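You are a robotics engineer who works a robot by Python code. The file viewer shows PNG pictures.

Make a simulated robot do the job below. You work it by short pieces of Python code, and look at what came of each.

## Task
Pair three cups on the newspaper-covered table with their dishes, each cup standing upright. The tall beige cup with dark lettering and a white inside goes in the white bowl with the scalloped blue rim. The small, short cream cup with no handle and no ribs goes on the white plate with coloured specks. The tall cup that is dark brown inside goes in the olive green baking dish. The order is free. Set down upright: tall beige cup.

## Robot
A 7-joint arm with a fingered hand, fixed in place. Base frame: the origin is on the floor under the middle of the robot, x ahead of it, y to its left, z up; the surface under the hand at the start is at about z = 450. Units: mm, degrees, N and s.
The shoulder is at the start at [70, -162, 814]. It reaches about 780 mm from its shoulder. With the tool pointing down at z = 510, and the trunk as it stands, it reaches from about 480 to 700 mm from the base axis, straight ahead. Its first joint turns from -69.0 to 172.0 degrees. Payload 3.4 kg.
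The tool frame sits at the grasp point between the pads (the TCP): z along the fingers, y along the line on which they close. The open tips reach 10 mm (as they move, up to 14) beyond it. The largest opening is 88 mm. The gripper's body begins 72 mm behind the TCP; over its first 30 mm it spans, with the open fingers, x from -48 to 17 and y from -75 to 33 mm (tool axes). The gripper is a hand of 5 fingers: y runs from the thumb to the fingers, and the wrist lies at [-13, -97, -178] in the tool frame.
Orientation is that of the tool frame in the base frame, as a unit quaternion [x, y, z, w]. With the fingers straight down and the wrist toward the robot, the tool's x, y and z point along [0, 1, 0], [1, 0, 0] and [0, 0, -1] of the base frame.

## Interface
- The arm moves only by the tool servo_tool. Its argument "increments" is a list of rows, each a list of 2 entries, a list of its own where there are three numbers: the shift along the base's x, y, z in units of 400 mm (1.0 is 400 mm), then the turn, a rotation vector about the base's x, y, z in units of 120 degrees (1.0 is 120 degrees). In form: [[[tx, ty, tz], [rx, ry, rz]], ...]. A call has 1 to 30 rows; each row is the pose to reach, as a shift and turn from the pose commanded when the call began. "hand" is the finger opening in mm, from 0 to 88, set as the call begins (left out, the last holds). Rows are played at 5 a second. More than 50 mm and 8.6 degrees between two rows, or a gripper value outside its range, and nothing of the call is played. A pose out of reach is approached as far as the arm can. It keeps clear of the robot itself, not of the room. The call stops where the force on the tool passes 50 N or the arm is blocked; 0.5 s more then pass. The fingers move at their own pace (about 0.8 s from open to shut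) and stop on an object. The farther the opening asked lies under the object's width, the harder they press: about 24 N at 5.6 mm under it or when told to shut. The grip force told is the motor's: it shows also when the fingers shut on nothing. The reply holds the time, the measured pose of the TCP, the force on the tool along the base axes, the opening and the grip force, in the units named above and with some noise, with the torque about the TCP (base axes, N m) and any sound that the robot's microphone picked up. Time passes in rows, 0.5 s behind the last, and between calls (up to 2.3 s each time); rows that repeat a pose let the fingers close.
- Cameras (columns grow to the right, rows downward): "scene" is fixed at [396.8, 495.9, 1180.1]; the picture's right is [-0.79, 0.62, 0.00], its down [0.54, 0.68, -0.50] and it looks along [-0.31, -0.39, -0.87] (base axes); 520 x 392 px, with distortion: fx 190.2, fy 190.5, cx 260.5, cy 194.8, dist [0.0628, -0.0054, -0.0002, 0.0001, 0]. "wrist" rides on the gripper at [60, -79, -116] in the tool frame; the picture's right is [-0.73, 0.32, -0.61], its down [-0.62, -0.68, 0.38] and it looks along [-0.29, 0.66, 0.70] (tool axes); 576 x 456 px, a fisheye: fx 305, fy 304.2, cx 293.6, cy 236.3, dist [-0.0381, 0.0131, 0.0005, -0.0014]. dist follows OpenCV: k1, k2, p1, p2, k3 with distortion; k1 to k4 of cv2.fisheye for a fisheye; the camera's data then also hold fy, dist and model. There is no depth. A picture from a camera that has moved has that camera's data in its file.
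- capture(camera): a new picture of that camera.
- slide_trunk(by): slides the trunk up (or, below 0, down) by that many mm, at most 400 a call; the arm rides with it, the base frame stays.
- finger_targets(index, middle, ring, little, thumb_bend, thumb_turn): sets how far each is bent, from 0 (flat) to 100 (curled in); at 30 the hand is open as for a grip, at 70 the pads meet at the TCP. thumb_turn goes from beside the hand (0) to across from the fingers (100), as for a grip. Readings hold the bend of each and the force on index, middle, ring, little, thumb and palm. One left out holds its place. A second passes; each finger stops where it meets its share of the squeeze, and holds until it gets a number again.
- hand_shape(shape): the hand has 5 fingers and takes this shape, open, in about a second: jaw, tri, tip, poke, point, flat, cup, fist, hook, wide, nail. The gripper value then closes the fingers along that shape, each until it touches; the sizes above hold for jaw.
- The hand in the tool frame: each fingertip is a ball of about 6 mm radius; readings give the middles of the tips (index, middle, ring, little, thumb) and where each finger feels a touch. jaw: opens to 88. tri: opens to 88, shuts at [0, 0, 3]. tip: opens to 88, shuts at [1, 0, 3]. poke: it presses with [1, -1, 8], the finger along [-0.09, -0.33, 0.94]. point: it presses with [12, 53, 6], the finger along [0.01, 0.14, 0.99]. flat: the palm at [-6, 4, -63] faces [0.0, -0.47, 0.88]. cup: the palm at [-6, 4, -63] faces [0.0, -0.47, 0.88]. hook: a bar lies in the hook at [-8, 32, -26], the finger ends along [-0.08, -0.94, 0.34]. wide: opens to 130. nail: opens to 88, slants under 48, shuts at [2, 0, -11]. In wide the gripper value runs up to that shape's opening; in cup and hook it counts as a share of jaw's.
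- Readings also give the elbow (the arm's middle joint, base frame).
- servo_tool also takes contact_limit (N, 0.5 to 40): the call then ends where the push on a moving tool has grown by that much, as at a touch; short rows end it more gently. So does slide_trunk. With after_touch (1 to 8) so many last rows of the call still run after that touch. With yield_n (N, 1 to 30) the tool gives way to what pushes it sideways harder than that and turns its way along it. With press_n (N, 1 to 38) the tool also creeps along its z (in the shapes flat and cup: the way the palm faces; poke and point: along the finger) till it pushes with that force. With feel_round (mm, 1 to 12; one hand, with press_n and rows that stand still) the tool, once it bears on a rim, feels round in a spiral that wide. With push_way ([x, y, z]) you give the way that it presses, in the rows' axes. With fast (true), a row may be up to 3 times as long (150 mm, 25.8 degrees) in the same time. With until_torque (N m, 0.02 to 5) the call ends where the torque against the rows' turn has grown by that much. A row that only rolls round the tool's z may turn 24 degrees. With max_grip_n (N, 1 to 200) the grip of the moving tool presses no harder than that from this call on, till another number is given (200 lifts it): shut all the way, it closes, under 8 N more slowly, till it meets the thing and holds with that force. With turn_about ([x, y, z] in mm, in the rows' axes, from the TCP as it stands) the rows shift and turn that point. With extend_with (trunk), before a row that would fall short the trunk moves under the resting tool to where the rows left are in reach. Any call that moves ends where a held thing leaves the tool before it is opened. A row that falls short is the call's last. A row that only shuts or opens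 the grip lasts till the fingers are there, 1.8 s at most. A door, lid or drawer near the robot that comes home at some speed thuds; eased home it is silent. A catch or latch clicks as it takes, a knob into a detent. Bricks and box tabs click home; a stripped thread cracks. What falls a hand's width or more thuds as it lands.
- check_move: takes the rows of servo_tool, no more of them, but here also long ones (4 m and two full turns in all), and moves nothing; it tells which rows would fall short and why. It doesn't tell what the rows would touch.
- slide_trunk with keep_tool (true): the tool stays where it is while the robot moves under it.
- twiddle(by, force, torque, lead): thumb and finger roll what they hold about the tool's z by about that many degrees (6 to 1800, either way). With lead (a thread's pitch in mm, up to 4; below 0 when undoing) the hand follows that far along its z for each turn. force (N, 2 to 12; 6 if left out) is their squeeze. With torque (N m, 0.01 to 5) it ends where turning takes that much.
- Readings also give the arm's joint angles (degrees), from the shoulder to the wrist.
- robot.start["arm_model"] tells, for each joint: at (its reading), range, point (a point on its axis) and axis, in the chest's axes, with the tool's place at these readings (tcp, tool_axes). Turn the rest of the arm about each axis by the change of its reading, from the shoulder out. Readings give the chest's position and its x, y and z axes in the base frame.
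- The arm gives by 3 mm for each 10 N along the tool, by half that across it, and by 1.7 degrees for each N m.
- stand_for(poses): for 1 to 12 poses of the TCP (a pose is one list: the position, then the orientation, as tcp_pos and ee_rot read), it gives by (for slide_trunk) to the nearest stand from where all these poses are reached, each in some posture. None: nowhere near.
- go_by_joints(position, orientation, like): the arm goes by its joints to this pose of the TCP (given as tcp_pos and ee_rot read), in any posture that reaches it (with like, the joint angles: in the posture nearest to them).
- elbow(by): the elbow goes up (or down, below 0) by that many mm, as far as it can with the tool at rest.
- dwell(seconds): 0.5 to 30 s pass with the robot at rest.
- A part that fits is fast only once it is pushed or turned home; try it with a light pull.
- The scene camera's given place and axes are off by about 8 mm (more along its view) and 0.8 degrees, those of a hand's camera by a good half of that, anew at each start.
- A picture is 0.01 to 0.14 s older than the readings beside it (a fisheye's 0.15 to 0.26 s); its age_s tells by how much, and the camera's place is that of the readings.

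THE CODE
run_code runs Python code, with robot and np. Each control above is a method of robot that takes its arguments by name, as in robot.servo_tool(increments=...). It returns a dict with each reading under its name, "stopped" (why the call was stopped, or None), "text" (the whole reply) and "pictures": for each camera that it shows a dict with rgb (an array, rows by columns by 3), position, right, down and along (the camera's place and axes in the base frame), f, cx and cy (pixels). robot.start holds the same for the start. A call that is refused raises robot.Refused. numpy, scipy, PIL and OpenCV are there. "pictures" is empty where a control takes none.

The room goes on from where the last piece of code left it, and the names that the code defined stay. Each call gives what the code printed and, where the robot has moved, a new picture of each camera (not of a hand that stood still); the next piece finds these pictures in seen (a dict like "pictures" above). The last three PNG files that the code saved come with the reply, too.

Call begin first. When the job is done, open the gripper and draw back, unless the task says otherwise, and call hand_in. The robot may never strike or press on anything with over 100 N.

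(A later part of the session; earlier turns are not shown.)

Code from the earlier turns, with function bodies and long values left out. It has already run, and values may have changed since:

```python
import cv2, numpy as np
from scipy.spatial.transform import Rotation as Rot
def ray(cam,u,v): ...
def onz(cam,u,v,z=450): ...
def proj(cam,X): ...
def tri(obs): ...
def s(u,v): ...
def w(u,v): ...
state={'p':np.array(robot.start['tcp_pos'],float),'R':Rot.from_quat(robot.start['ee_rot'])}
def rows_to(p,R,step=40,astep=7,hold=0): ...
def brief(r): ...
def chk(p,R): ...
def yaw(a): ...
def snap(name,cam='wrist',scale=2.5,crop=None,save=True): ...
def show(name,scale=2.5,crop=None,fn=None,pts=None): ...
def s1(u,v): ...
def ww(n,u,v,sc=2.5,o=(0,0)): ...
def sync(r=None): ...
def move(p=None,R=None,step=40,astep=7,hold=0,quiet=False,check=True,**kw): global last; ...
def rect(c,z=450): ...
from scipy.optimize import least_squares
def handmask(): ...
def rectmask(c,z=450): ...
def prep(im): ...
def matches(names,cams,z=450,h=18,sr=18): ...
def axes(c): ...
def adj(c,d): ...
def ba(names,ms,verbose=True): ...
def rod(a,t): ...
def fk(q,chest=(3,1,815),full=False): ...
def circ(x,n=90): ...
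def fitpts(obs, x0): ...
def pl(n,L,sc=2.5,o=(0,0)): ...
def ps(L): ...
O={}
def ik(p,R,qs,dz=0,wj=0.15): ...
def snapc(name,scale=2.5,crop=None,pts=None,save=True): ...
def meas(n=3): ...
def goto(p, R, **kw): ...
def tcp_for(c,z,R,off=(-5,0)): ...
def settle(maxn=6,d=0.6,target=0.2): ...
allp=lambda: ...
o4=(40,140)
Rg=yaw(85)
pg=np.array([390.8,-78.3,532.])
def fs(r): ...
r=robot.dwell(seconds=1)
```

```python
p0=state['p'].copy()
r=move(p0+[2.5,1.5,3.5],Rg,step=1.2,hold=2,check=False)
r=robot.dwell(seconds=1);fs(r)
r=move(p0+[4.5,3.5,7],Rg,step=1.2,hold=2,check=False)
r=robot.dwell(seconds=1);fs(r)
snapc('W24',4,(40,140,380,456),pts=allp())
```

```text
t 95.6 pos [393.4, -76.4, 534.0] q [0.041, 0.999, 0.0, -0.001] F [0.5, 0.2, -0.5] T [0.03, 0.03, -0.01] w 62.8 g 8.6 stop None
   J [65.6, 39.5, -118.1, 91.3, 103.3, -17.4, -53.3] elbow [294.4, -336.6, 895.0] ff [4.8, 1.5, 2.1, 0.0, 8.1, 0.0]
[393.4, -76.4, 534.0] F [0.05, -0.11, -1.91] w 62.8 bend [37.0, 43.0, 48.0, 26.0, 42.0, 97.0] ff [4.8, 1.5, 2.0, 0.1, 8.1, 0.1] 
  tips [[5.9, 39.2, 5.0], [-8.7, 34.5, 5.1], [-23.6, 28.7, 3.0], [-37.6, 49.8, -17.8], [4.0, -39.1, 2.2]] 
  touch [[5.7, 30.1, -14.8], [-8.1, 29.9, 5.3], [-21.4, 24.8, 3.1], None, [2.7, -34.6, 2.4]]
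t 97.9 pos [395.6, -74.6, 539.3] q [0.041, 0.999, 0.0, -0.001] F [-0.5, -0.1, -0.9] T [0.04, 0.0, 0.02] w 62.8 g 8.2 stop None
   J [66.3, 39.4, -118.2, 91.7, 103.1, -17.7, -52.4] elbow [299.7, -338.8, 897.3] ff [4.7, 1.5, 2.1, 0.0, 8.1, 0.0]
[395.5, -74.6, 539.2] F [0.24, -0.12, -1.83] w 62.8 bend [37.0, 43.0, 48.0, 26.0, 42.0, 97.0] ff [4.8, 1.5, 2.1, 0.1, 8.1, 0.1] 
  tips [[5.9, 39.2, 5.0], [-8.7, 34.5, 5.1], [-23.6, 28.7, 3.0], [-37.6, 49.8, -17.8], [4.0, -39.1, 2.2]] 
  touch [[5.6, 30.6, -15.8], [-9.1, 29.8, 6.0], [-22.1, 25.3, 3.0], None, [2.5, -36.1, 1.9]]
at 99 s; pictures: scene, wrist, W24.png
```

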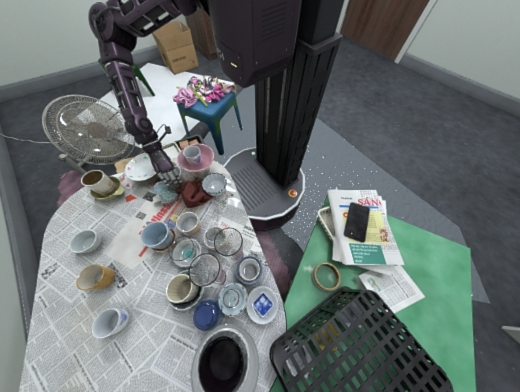

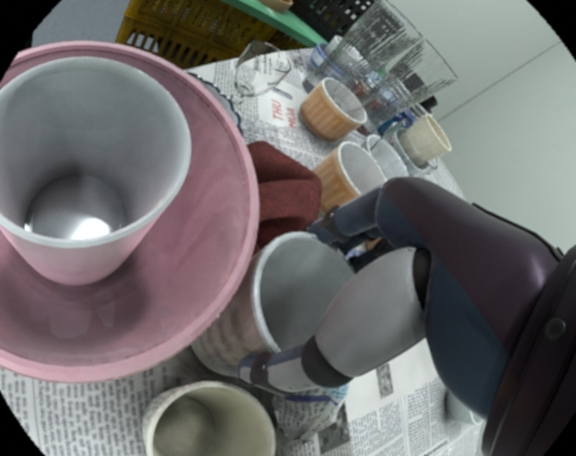

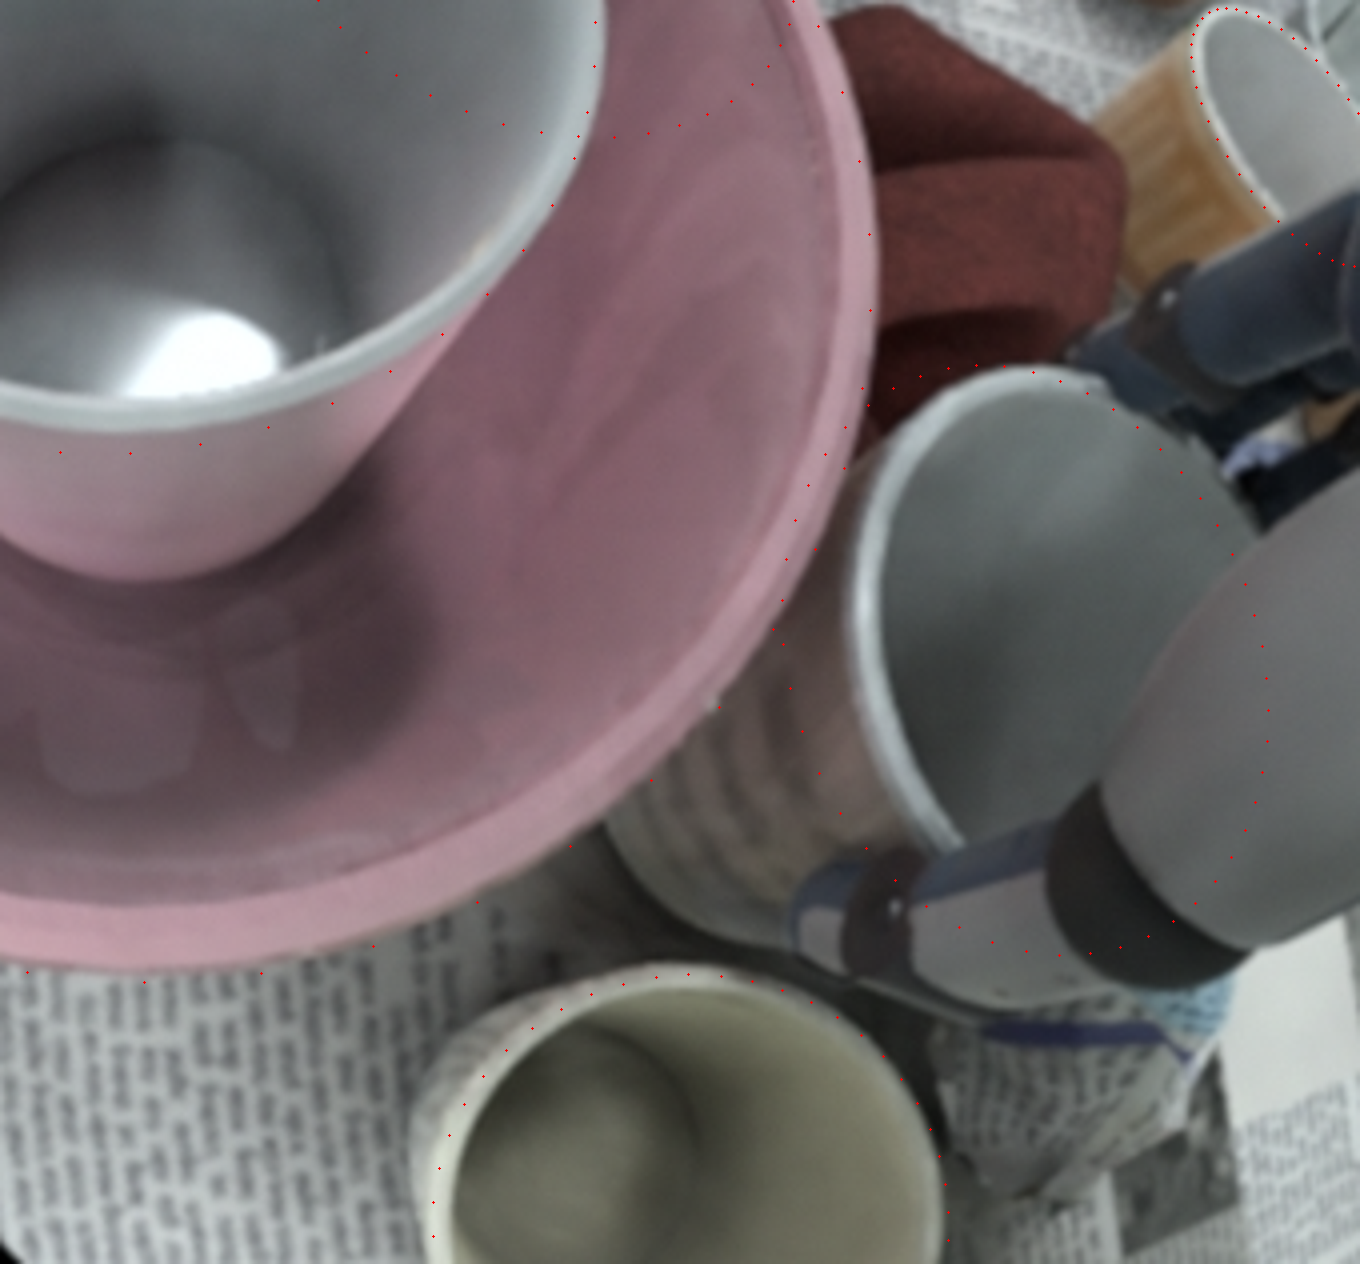

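```python
r=move(p0+[7,6,35],Rg,step=3,contact_limit=2)
if not r['stopped']: r=move(p0+[15,14,70],Rg,step=5,contact_limit=2)
if not r['stopped']: r=move(p0+[25,30,140],Rg,step=10,hold=1)
r=robot.dwell(seconds=1);fs(r)
snapc('W25',4,(40,140,380,456),pts=allp())
snap('S4','scene',8,(110,110,240,220))
```

```text
t 101.9 pos [398.6, -71.8, 566.6] q [0.041, 0.999, 0.0, -0.001] F [0.1, 0.9, -2.1] T [-0.06, 0.0, -0.01] w 62.8 g 7.8 stop None
   J [71.4, 40.5, -120.2, 96.6, 99.2, -18.4, -45.3] elbow [303.4, -341.0, 919.2] ff [4.8, 1.5, 2.2, 0.0, 8.2, 0.1]
t 104.0 pos [405.7, -63.6, 602.5] q [0.041, 0.999, -0.001, -0.001] F [-0.3, -0.1, -2.3] T [-0.04, 0.02, 0.0] w 62.8 g 8.5 stop None
   J [76.9, 40.6, -121.2, 100.5, 97.7, -20.1, -39.5] elbow [311.0, -345.3, 942.2] ff [4.7, 1.5, 2.1, 0.0, 8.0, 0.0]
t 106.0 pos [415.6, -47.6, 672.5] q [0.042, 0.999, 0.0, -0.001] F [-0.7, 0.2, -2.1] T [0.01, 0.01, -0.03] w 62.8 g 8.4 stop None
   J [89.5, 41.1, -122.4, 108.8, 98.3, -24.4, -30.2] elbow [318.2, -348.2, 990.7] ff [4.8, 1.5, 2.2, 0.0, 8.1, 0.0]
[415.6, -47.6, 672.7] F [-0.11, 0.09, -1.65] w 62.8 bend [37.0, 43.0, 48.0, 26.0, 42.0, 97.0] ff [4.8, 1.4, 2.1, 0.0, 8.1, 0.0] 
  tips [[5.9, 39.2, 5.0], [-8.7, 34.5, 5.1], [-23.6, 28.7, 3.0], [-37.6, 49.8, -17.8], [4.0, -39.1, 2.2]] 
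  touch [[6.1, 29.6, -14.6], [-8.2, 29.7, 4.8], [-22.0, 25.0, 3.1], None, [3.9, -35.4, 1.8]]
at 108 s; pictures: scene, wrist, W25.png, S4.png
```

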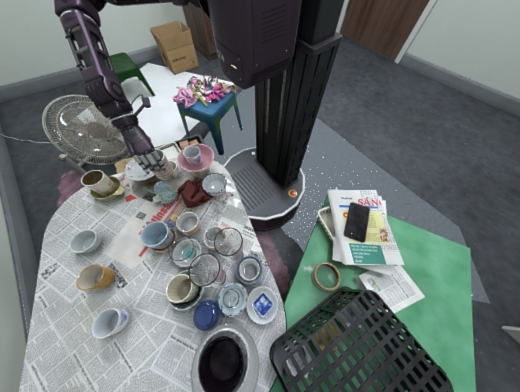

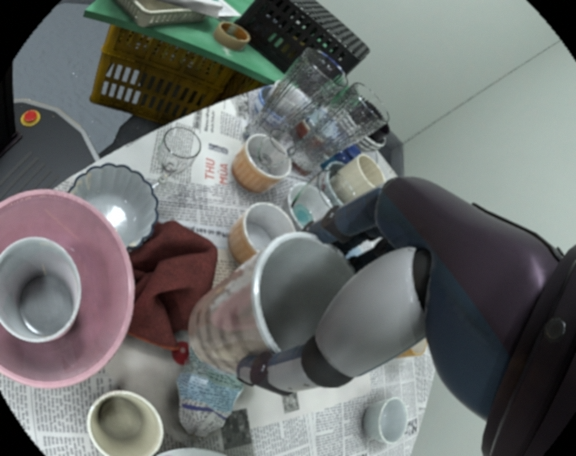

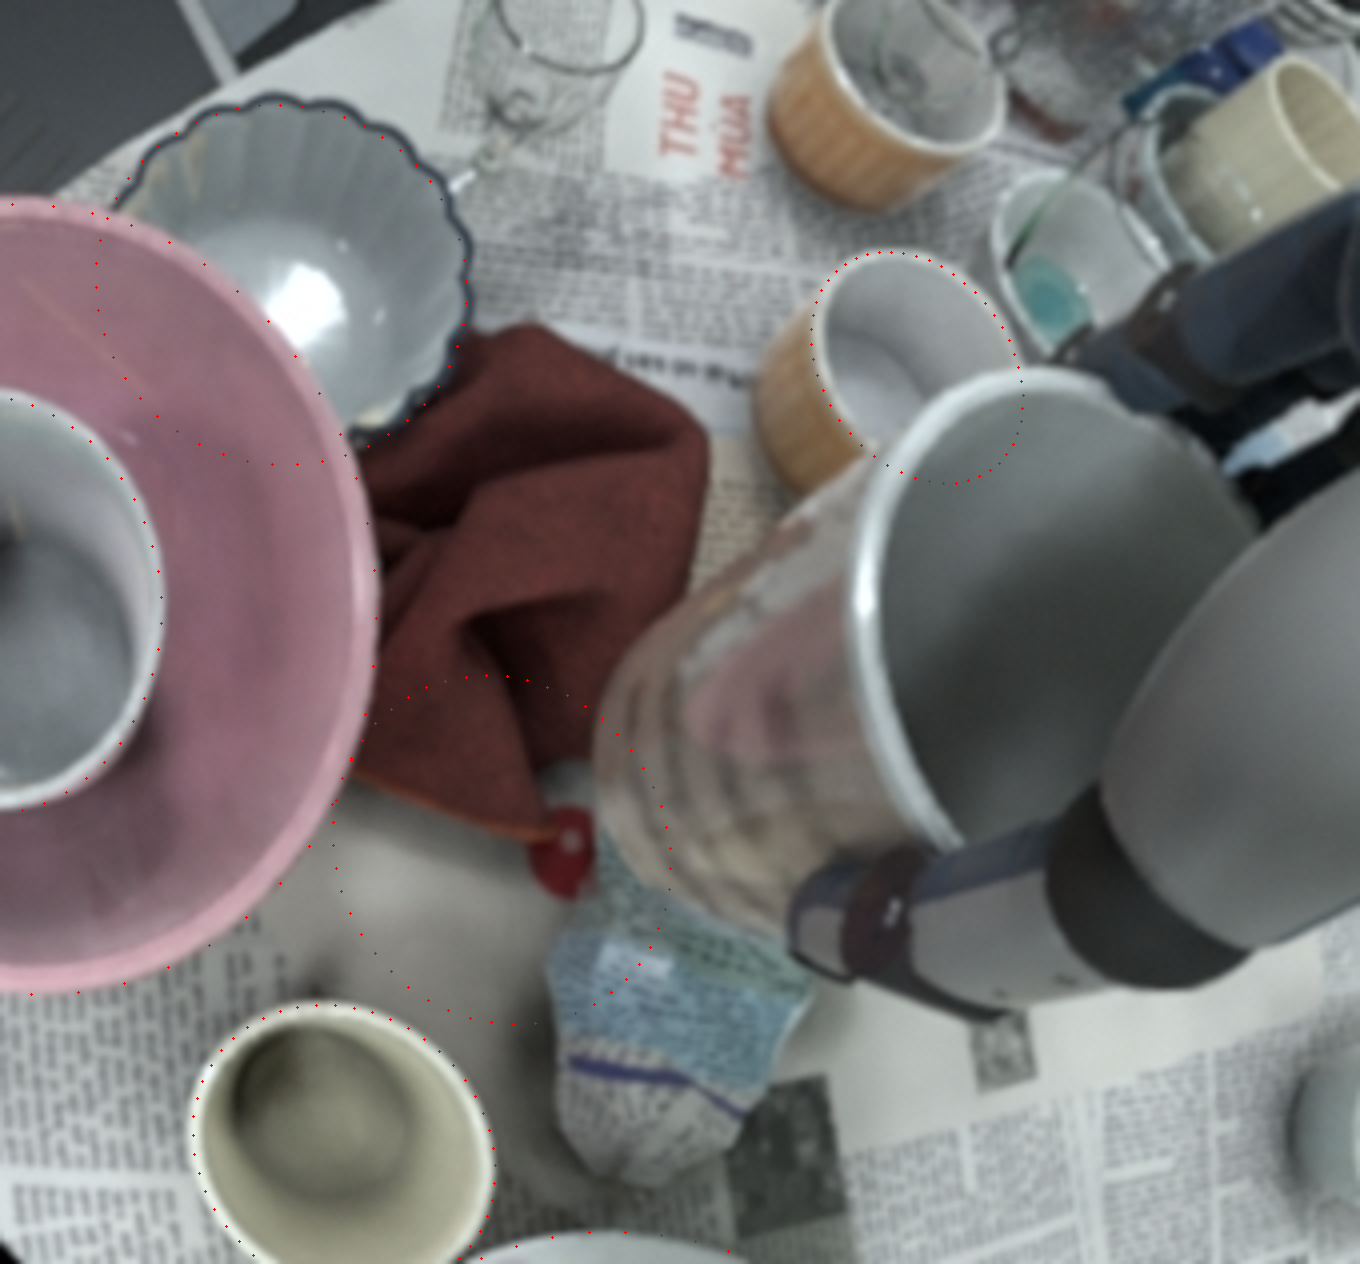

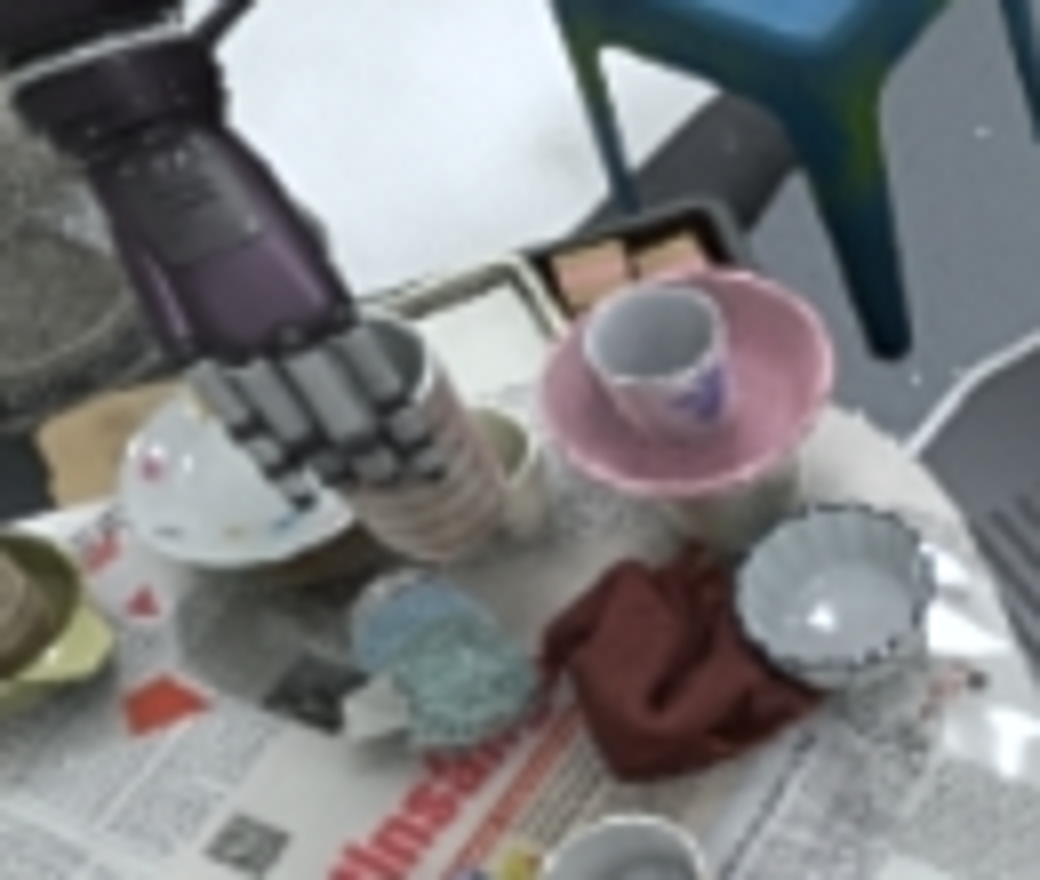

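```python
osc=pl('W4',[(371,965),(594,990),(478,865),(485,1089)])+pl('W6',[(151,912),(377,925),(258,798),(272,1035)])+pl('W5',[(470,900),(560,809)])+pl('W1',[(102,1050),(180,973)])+pl('W25',[(275,92),(472,270),(125,185),(420,410)],4,o4)+pl('W20',[(619,110)],4,o4)+pl('W0',[(492,1000),(580,1085),(575,915)])
O['scallop']=fitpts(osc,[280,25,500,52]);print(O['scallop'])
O['glass']=fitpts(pl('W4',[(226,1045),(346,1068),(277,997),(295,1115)])+pl('W5',[(353,965),(464,985),(400,920),(412,1028)])+pl('W0',[(423,885),(514,885),(470,840),(470,930)])+pl('W25',[(590,73),(644,25)],4,o4),[300,110,520,25]);print(O['glass'])
# beige bottom radius from upright views
b=O['beige'][0]
for o in pl('W19',[(384,545),(410,625),(500,673)],4,o4)+pl('W20',[(423,715),(460,820),(540,874)],4,o4)+pl('W21',[(580,875),(660,925)],4,o4):
    print([round(np.linalg.norm(onz(*o,z)[:2]-b[:2]),1) for z in (449,453,458,465)])
# in-hand
r=robot.dwell(seconds=.5);pt=np.array(r['tcp_pos']);Rt=Rot.from_quat(r['ee_rot'])
rim=pl('W25',[(1035,366),(940,395),(875,470),(848,590),(860,720),(915,830),(1105,378),(1255,520)],4,o4)
for z in (14,15,16,17):
    H=np.array([onz(*o,pt[2]+z)[:2] for o in rim])
    o=least_squares(lambda x:np.linalg.norm(H-x[:2],axis=1)-x[2],[pt[0],pt[1],35]);print(z,Rt.inv().apply([*(o.x[:2]-pt[:2]),0]),o.x[2],np.abs(o.fun).mean())
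```

```text
(array([281.6,  27.5, 500.1,  51.9]), np.float64(0.7677685884856874))
(array([301. , 123.3, 536. ,  22.8]), np.float64(0.6164869876984788))
[np.float64(29.0), np.float64(29.5), np.float64(30.1), np.float64(31.2)]
[np.float64(27.5), np.float64(28.6), np.float64(30.0), np.float64(31.9)]
[np.float64(28.1), np.float64(28.8), np.float64(29.7), np.float64(31.0)]
[np.float64(28.8), np.float64(29.5), np.float64(30.2), np.float64(31.4)]
[np.float64(27.5), np.float64(28.3), np.float64(29.3), np.float64(30.8)]
[np.float64(30.5), np.float64(30.7), np.float64(31.1), np.float64(31.6)]
[np.float64(28.5), np.float64(29.5), np.float64(30.7), np.float64(32.5)]
[np.float64(31.2), np.float64(31.4), np.float64(31.7), np.float64(32.3)]
14 [-4.3 -0.7 -0. ] 35.01740628075618 0.20714530729864666
15 [-3.6 -1.4 -0. ] 34.670672817032624 0.20509420775706655
16 [-3.  -2.1 -0. ] 34.32393935748611 0.20304310729886943
17 [-2.3 -2.8 -0. ] 33.9772058943366 0.2009920074525171
at 108 s; pictures: scene, wrist
```

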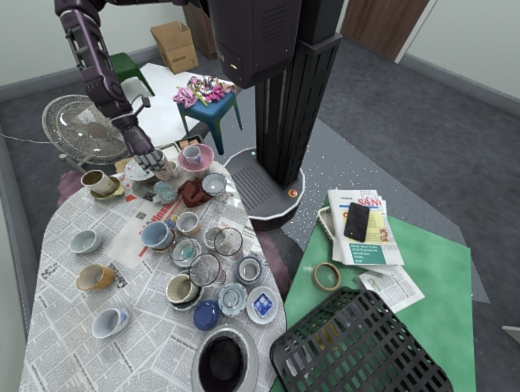

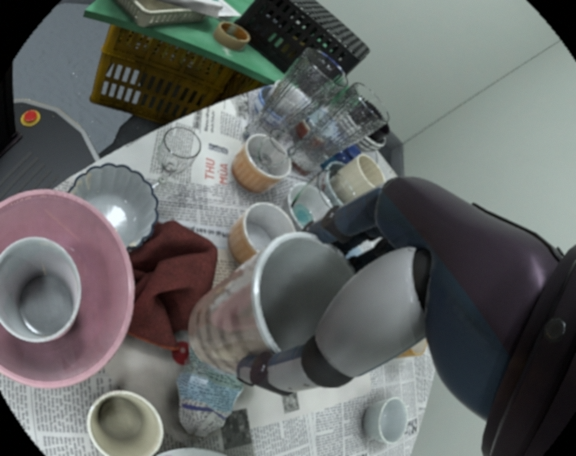

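```python
bot=pl('W25',[(594,760),(612,675),(622,850),(700,907),(770,947)],4,o4)
H=np.array([onz(*o,pt[2]-73.5)[:2] for o in bot])
o=least_squares(lambda x:np.linalg.norm(H-x[:2],axis=1)-30.3,[pt[0],pt[1]]);bc=Rt.inv().apply([*(o.x[:2]-pt[:2]),0]);print(bc,o.fun)
ax=np.array([bc[0]+3.7,bc[1]+1.4,88.5]);print('tilt',np.degrees(np.arctan2(ax[:2],ax[2])))
Rs=yaw(25)
for p,R in [([370,30,680],yaw(45)),([281,32,680],yaw(25)),([281,32,540],yaw(25))]:
    for dz in (200,250,300):
        q,e,m=ik(np.array(p,float),R,np.array(r['joint angles']),dz);print(p,dz,round(e,1),round(m),q)
```

```text
[-3.5 -2.8 -0. ] [ 0.4  0.2  0.4 -2.1  1.7]
tilt [ 0.1 -0.9]
[370, 30, 680] 200 0.0 17 [  80.3   28.9 -116.7  126.9   25.1  -56.9   76.9]
[370, 30, 680] 250 0.0 24 [  69.1   29.5 -113.7  120.    18.9  -55.    72.2]
[370, 30, 680] 300 0.0 30 [  58.8   29.2 -109.9  111.7   13.7  -51.    67.5]
[281, 32, 680] 200 0.7 0 [  97.7   -7.1 -143.5  141.2   21.2  -81.   145.3]
[281, 32, 680] 250 2.4 0 [  87.5   -4.7 -147.   133.2   14.9  -81.   141.1]
[281, 32, 680] 300 3.3 0 [ -16.2    9.3  -42.7  124.1  164.    70.8 -162.4]
[281, 32, 540] 200 1.9 0 [ -12.    14.5  -47.9  116.   164.    64.  -152.5]
[281, 32, 540] 250 0.4 2 [  -4.4   19.2  -57.9  104.6  162.4   56.6 -137.8]
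[281, 32, 540] 300 0.3 5 [  -0.    18.7  -64.    91.5  158.7   48.3 -127.2]
at 108 s; pictures: none, as the robot has not moved
```

```python
rng=np.random.default_rng(0)
for a in (30,40):
  for z in (660,540):
    for dz in (200,260,320):
        best={}
        for sd in ([90,10,-130,125,40,-70,110],[100,0,-130,120,70,-70,130],[60,20,-110,110,10,-60,80],[40,30,-100,110,-10,-50,70]):
            q,e,m=ik(np.array([281,32,z],float),yaw(a),np.array(sd,float),dz)
            if e<0.5 and (not best or m>best['m']): best=dict(q=q,m=m)
        print(a,z,dz,best)
def chkpath(L):
    p,R=state['p'].copy(),state['R'];rows=[]
    for pp,RR in L:
        n=int(np.ceil(max(np.linalg.norm(np.array(pp)-p)/40,(RR*R.inv()).magnitude()*57.3/8)))
        for i in range(1,n+1):
            pi=p+(np.array(pp)-p)*i/n;Ri=Rot.from_rotvec((RR*R.inv()).as_rotvec()*i/n)*R
            rows.append([list((pi-state['p'])/400),list((Ri*state['R'].inv()).as_rotvec(degrees=True)/120)])
        p,R=np.array(pp,float),RR
    print(len(rows),robot.check_move(increments=rows)['text'])
chkpath([([370,30,680],yaw(55)),([281,36,660],yaw(40)),([281,32,538],yaw(40))])
```

```text
30 660 200 {}
30 660 260 {'q': array([-22.3,  -0.2, -32.2, 128.3, -10. , -72.2,  -3.9]), 'm': np.float64(8.78576887459677)}
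30 660 320 {'q': array([ -7.3,  19. , -52.2, 116.3, -10.7, -63.6,  27.9]), 'm': np.float64(17.35202241118457)}
30 540 200 {'q': array([ -7.3,  19. , -52.2, 116.3, -10.7, -63.6,  27.9]), 'm': np.float64(17.352024741167526)}
30 540 260 {'q': array([ 12.4,  25.8, -79.6, 102.4, -14.4, -56.9,  59.2]), 'm': np.float64(24.135328741267514)}
30 540 320 {'q': array([ 23.8,  21.3, -99.5,  86. , -19.1, -50.1,  82.6]), 'm': np.float64(30.883086096668933)}
40 660 200 {'q': array([  80.2,   16.1, -132.1,  138.6,   10.1,  -76.3,  105. ]), 'm': np.float64(4.660391288106965)}
40 660 260 {'q': array([  62.8,   23.2, -125.2,  128.3,    1.9,  -72.3,   91.5]), 'm': np.float64(8.705368804078859)}
40 660 320 {'q': array([  7.9,  28.2, -68.3, 116.3,  -2.8, -61.3,  35.7]), 'm': np.float64(19.680920461984904)}
40 540 200 {'q': array([  7.9,  28.2, -68.3, 116.3,  -2.8, -61.3,  35.7]), 'm': np.float64(19.680899868456386)}
40 540 260 {'q': array([  32. ,   27.3, -103.4,  102.4,  -10.2,  -53.3,   71.7]), 'm': np.float64(27.655321888535205)}
40 540 320 {'q': array([  26.9,   22.7, -102.3,   86. ,  -16.7,  -42.9,   76.2]), 'm': np.float64(38.12940326959305)}
11 every row is in reach
fingertips at the last pose, as now bent (base frame): [[307.0, 63.0, 533.0], [313.0, 48.0, 533.0], [318.0, 33.0, 535.0], [343.0, 37.0, 556.0], [249.0, 11.0, 536.0]]
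at 108 s; pictures: scene, wrist
```

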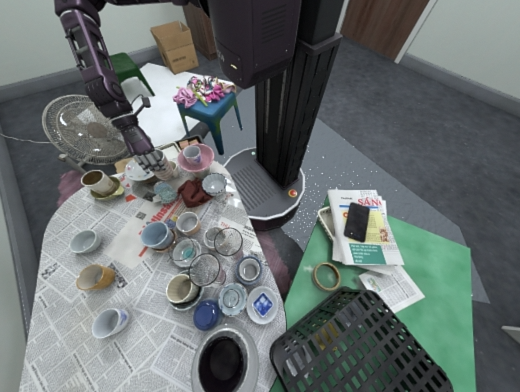

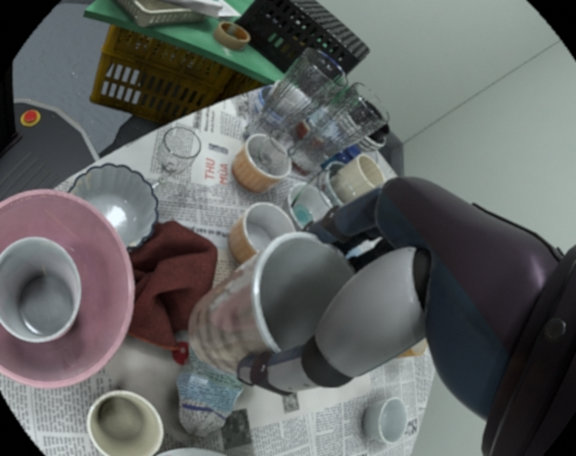

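```python
r=robot.slide_trunk(by=80,keep_tool=True);brief(r);sync()
Rs=yaw(40)
move([370,30,670],yaw(55),step=15,astep=4)
goto([282,40,655],Rs,step=12,astep=3,hold=2)
r=robot.dwell(seconds=1);fs(r)
snapc('W26',4,(40,140,380,456),pts=allp())
snap('S5','scene',8,(140,110,270,220))
```

```text
t 109.7 pos [417.1, -47.8, 671.2] q [0.042, 0.999, 0.0, -0.001] F [0.7, -0.6, -1.9] T [0.03, 0.0, 0.0] w 62.8 g 7.8 stop None
   J [77.3, 37.1, -121.7, 97.8, 99.5, -19.5, -39.3] elbow [322.2, -327.7, 1013.1] ff [4.7, 1.3, 2.2, 0.0, 8.0, 0.1]
t 112.3 pos [370.2, 30.0, 671.2] q [0.302, 0.953, -0.001, -0.002] F [0.0, 0.1, -1.7] T [0.01, -0.01, 0.02] w 62.7 g 7.9 stop None
   J [52.0, 33.5, -97.0, 113.8, 24.2, -49.1, 42.9] elbow [284.5, -309.9, 918.4] ff [4.7, 1.4, 2.3, 0.1, 8.0, 0.0]
t 114.3 pos [281.9, 40.6, 657.2] q [0.423, 0.906, 0.0, 0.0] F [0.9, 0.3, -2.1] T [-0.03, -0.03, 0.02] w 62.7 g 8.5 stop None
   J [34.1, 30.6, -95.3, 125.1, -0.8, -71.6, 61.1] elbow [225.0, -292.6, 854.2] ff [4.8, 1.4, 2.2, 0.0, 7.9, 0.1]
[282.1, 40.6, 657.2] F [-0.17, 0.2, -1.63] w 62.7 bend [38.0, 43.0, 48.0, 26.0, 42.0, 97.0] ff [4.8, 1.4, 2.2, 0.1, 7.9, 0.0] 
  tips [[6.4, 38.5, 4.7], [-8.7, 34.5, 5.1], [-23.6, 28.7, 3.0], [-37.6, 49.8, -17.8], [4.0, -39.1, 2.2]] 
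  touch [[5.6, 29.9, -14.1], [-7.5, 29.8, 5.3], [-21.4, 24.1, 2.8], None, [3.1, -34.8, 1.9]]
at 117 s; pictures: scene, wrist, W26.png, S5.png
```

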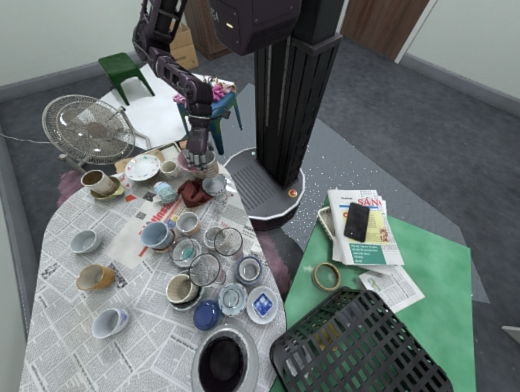

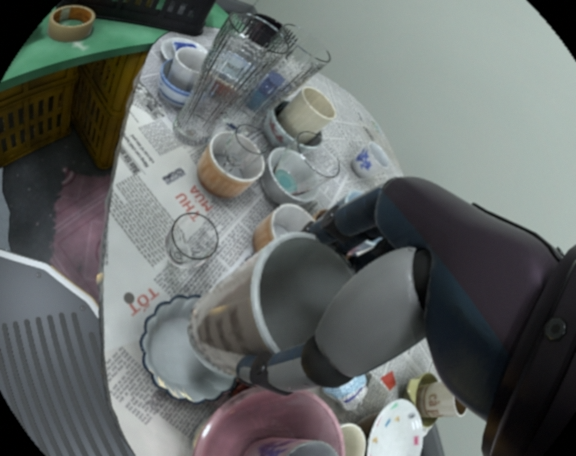

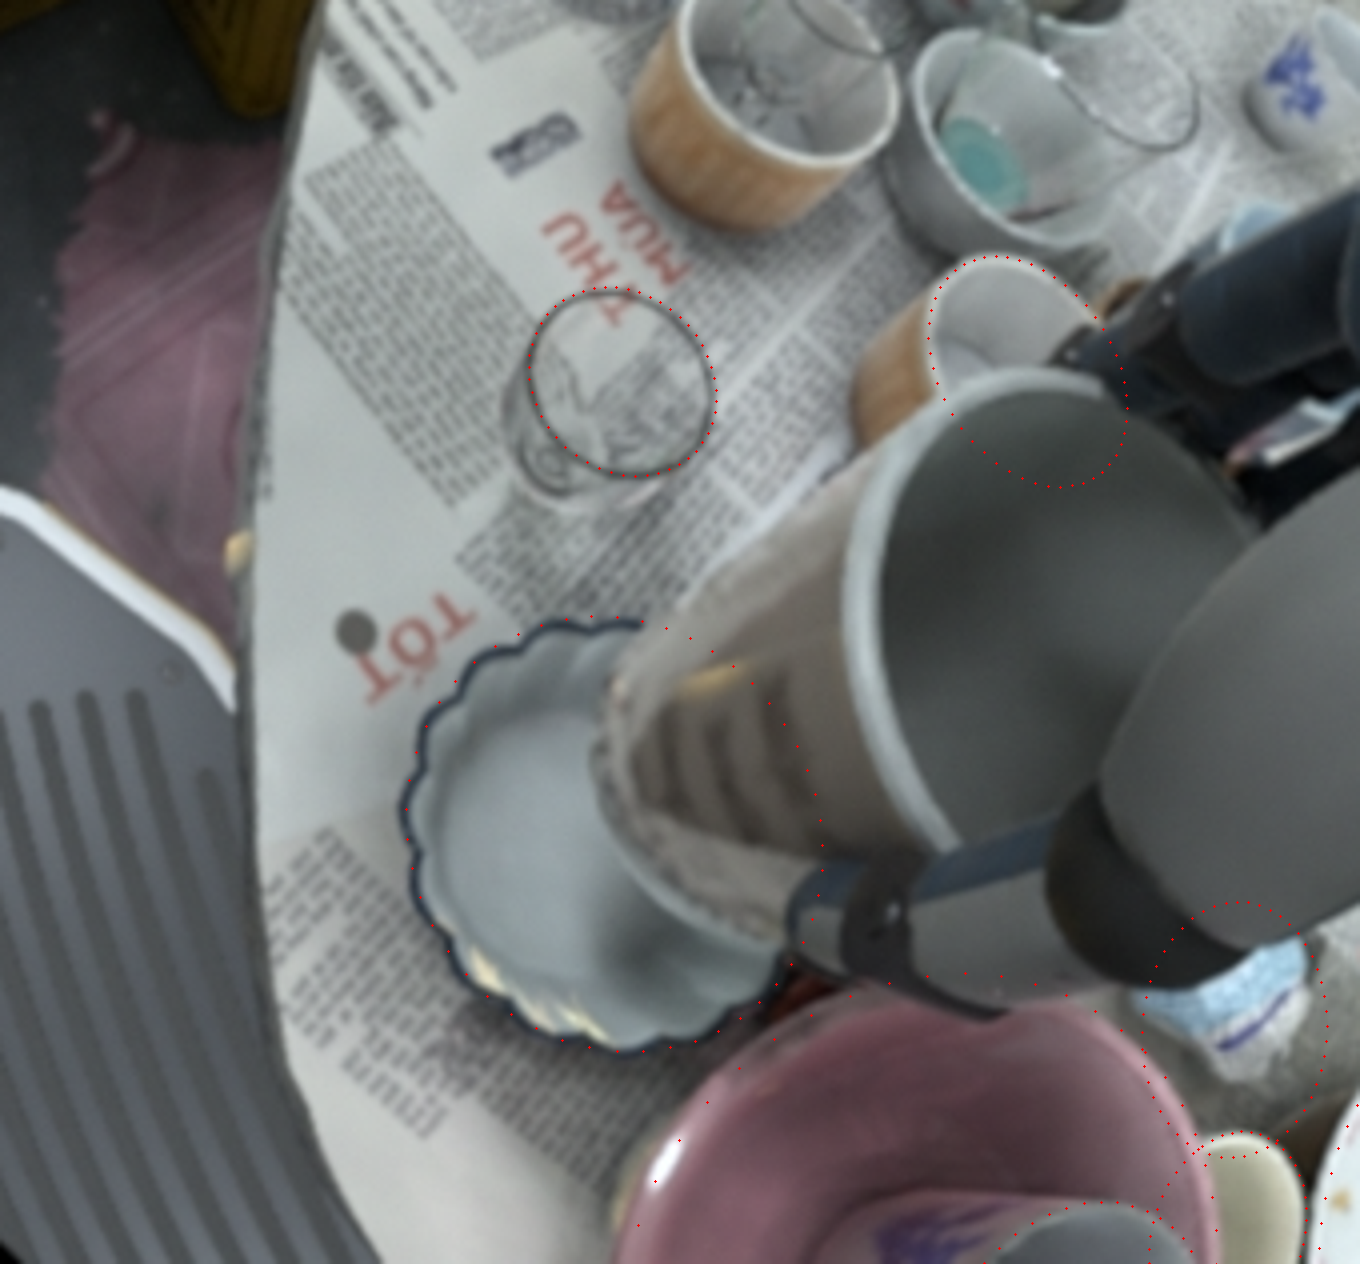

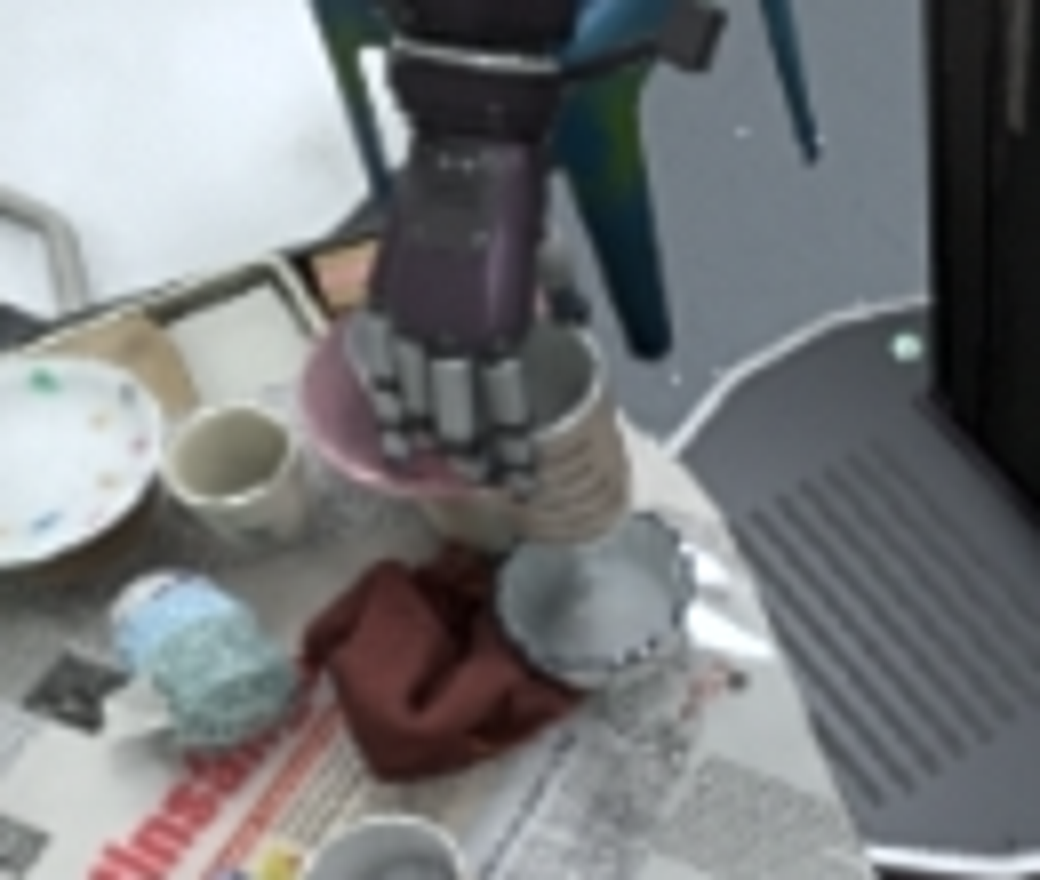

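```python
ps_=tcp_for([281.3,27.8],560,Rs,(-3.2,-2.8));print(ps_)
r=goto([ps_[0],ps_[1]+3,600],Rs,step=6,hold=1,contact_limit=2)
if not r['stopped']: r=goto(ps_,Rs,step=5,hold=1,contact_limit=2)
r=robot.dwell(seconds=1);fs(r)
snapc('W27',4,(40,140,380,456),pts=allp())
snap('S6','scene',8,(140,110,270,220))
```

```text
[281.4  32.1 560. ]
t 119.6 pos [279.6, 35.4, 599.7] q [0.422, 0.907, -0.001, -0.001] F [-0.5, -0.9, -1.5] T [0.07, 0.01, 0.0] w 62.7 g 7.9 stop None
   J [30.0, 30.1, -97.0, 113.4, -6.5, -60.9, 63.5] elbow [208.9, -292.1, 841.8] ff [4.7, 1.4, 2.3, 0.0, 7.9, 0.0]
t 122.6 pos [281.6, 31.7, 559.3] q [0.422, 0.906, 0.0, 0.0] F [-0.7, 0.8, -1.6] T [-0.01, 0.01, -0.04] w 62.7 g 8.4 stop None
   J [27.1, 28.7, -96.5, 104.2, -9.9, -53.4, 65.0] elbow [198.1, -285.1, 830.1] ff [4.6, 1.4, 2.3, 0.0, 8.0, 0.0]
[281.5, 31.7, 559.4] F [-0.07, 0.06, -1.55] w 62.7 bend [38.0, 43.0, 48.0, 26.0, 42.0, 97.0] ff [4.5, 1.5, 2.2, 0.0, 7.9, 0.0] 
  tips [[6.4, 38.5, 4.7], [-8.7, 34.5, 5.1], [-23.6, 28.7, 3.0], [-37.6, 49.8, -17.8], [4.0, -39.1, 2.2]] 
  touch [[6.1, 30.2, -13.2], [-8.1, 29.5, 5.2], [-22.2, 25.0, 2.8], None, [3.2, -34.6, 2.3]]
at 125 s; pictures: scene, wrist, W27.png, S6.png
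```

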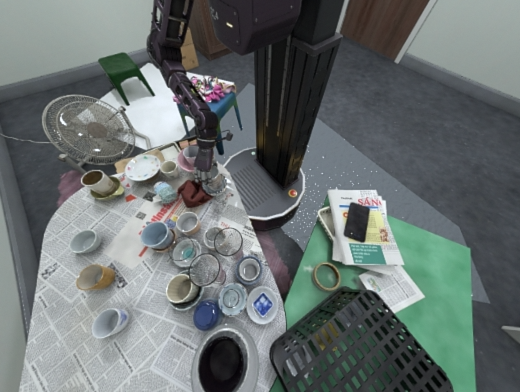

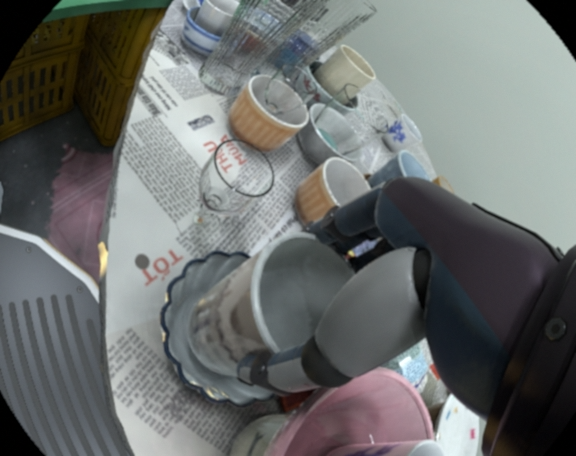

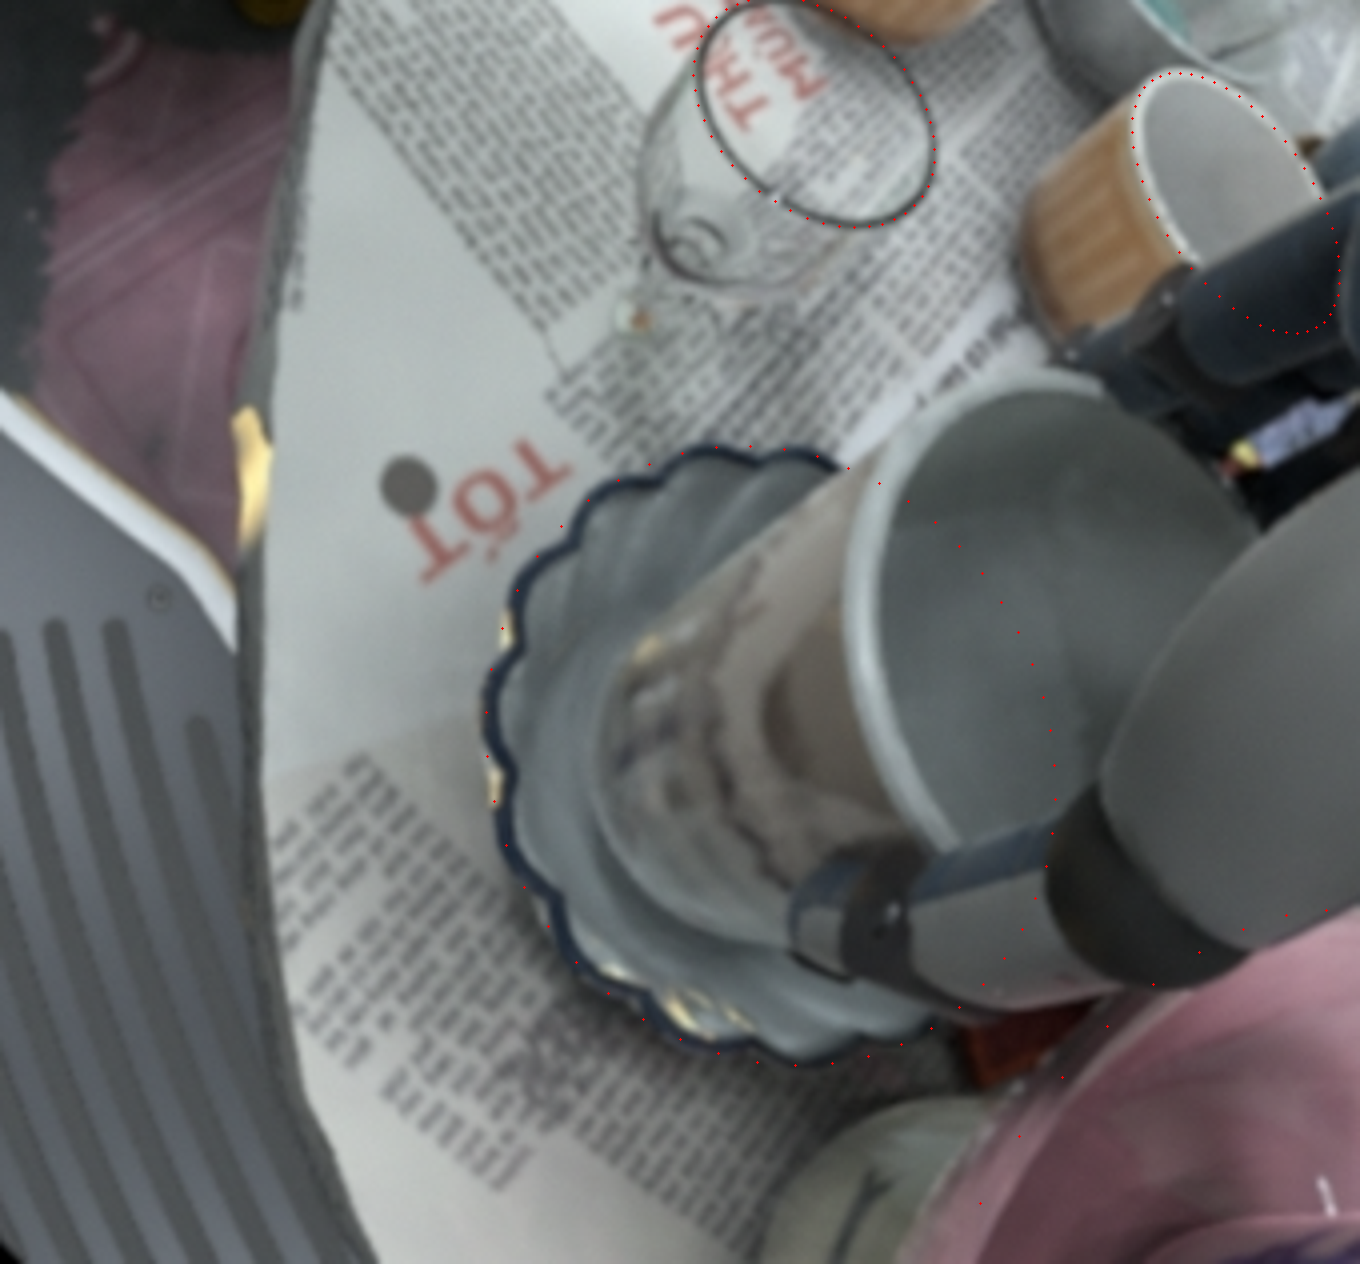

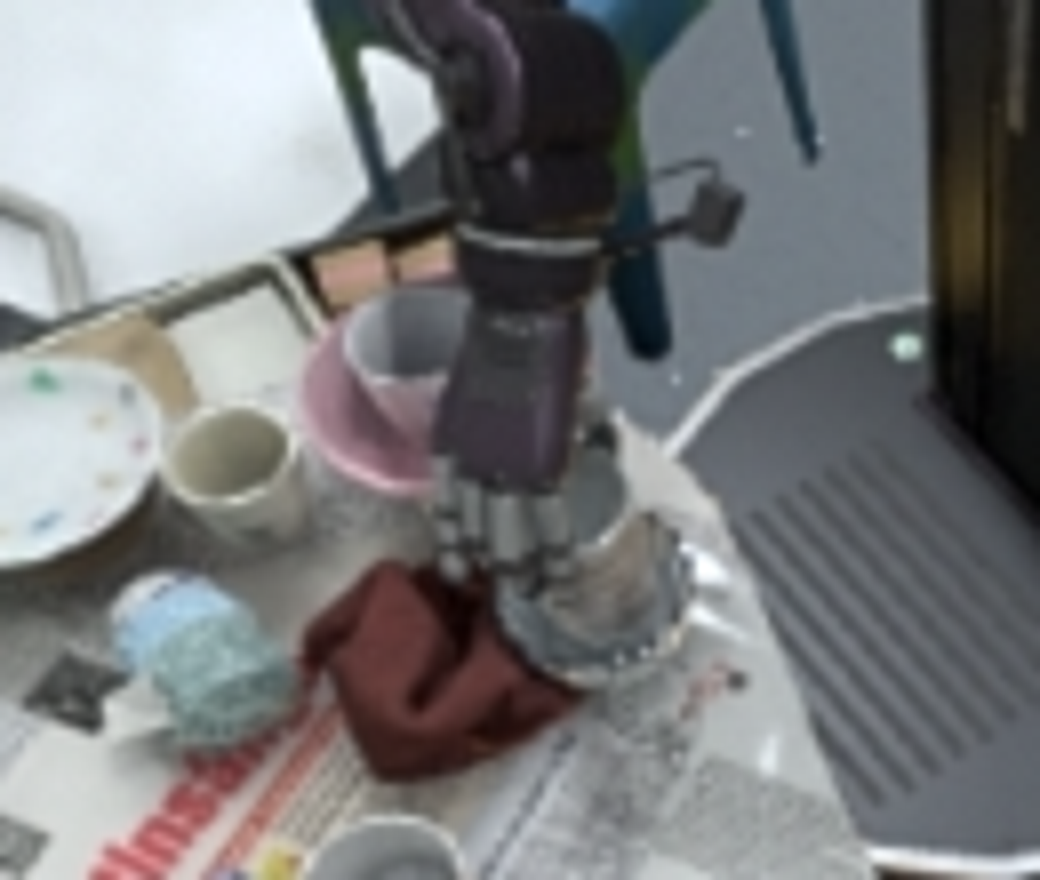

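```python
r=move([ps_[0],ps_[1],532],Rs,step=1.2,contact_limit=1.8)
r=robot.dwell(seconds=1);fs(r)
if r['mean force'][2]<0: r=settle(maxn=4,d=0.6,target=-0.1)
fs(r)
snapc('W28',4,(40,140,380,456),pts=allp())
```

```text
time: 129.4
tcp_pos: [281.8, 32.0, 541.1]
ee_rot: [0.423, 0.906, 0.0, 0.002]
wrist_force: [0.1, -0.4, -1.0]
ft_torque: [0.02, 0.01, -0.03]
gripper_width: 63.0
grip_force: 8.2
shape: fingers
bend: [38.0, 44.0, 49.0, 26.0, 42.0, 97.0]
finger forces: [4.7, 1.5, 2.4, 0.1, 8.0, 0.0]
fingertips: [[6.4, 38.5, 4.7], [-8.7, 34.5, 5.1], [-24.1, 28.0, 2.9], [-37.6, 49.8, -17.8], [4.0, -39.1, 2.2]]
touch: [[5.7, 30.2, -15.2], [-7.7, 28.7, 5.0], [-22.4, 25.3, 2.7], -, [2.8, -35.1, 1.8]]
joint angles: [26.3, 27.4, -97.2, 99.3, -11.9, -50.3, 66.9]
elbow: [193.0, -277.8, 827.3]
joints allow a turn about the tool's z of: [80.0, -70.0]
trunk travel left (down, up): [-573.0, 367.0]
chest position: [5.0, 1.7, 1086.9]
chest axes: [[1.0, 0.0001, -0.0041], [-0.0001, 1.0, -0.0014], [0.0041, 0.0014, 1.0]]
stopped in row 19: the force on the tool changed by as much as was asked; the commanded pose now lies on the row's line, as far along as the tool got
t 129.4 pos [281.8, 32.0, 541.1] q [0.423, 0.906, 0.0, 0.002] F [0.1, -0.4, -1.0] T [0.02, 0.01, -0.03] w 63.0 g 8.2 stop stopped in row 19: the force on the tool changed by as much as was asked; the commanded pose now lies on the row's line, as far along as the tool got
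   J [26.3, 27.4, -97.2, 99.3, -11.9, -50.3, 66.9] elbow [193.0, -277.8, 827.3] ff [4.7, 1.5, 2.4, 0.1, 8.0, 0.0]
[281.9, 32.0, 541.2] F [-0.09, 0.09, -0.82] w 63.0 bend [38.0, 44.0, 49.0, 26.0, 42.0, 97.0] ff [4.7, 1.6, 2.4, 0.0, 7.9, 0.1] 
  tips [[6.4, 38.5, 4.7], [-8.7, 34.5, 5.1], [-24.1, 28.0, 2.9], [-37.6, 49.8, -17.8], [4.0, -39.1, 2.2]] 
  touch [[5.7, 30.3, -15.4], [-8.5, 29.4, 5.3], [-21.4, 24.9, 3.1], None, [2.6, -34.8, 1.7]]
[281.9, 31.9, 541.0] [-0.3, 0.04, 0.45] [4.7, 1.5, 2.3, 0.0, 8.1, 0.0]
[281.9, 31.9, 541.0] F [-0.3, 0.04, 0.45] w 63.0 bend [38.0, 44.0, 49.0, 26.0, 42.0, 97.0] ff [4.7, 1.5, 2.3, 0.0, 8.1, 0.0] 
  tips [[6.4, 38.5, 4.7], [-8.7, 34.5, 5.1], [-24.1, 28.0, 2.9], [-37.6, 49.8, -17.8], [4.0, -39.1, 2.2]] 
  touch [[5.5, 29.4, -15.5], [-7.8, 28.6, 5.5], [-21.6, 25.5, 2.6], None, [3.2, -34.6, 2.4]]
at 132 s; pictures: scene, wrist, W28.png
```

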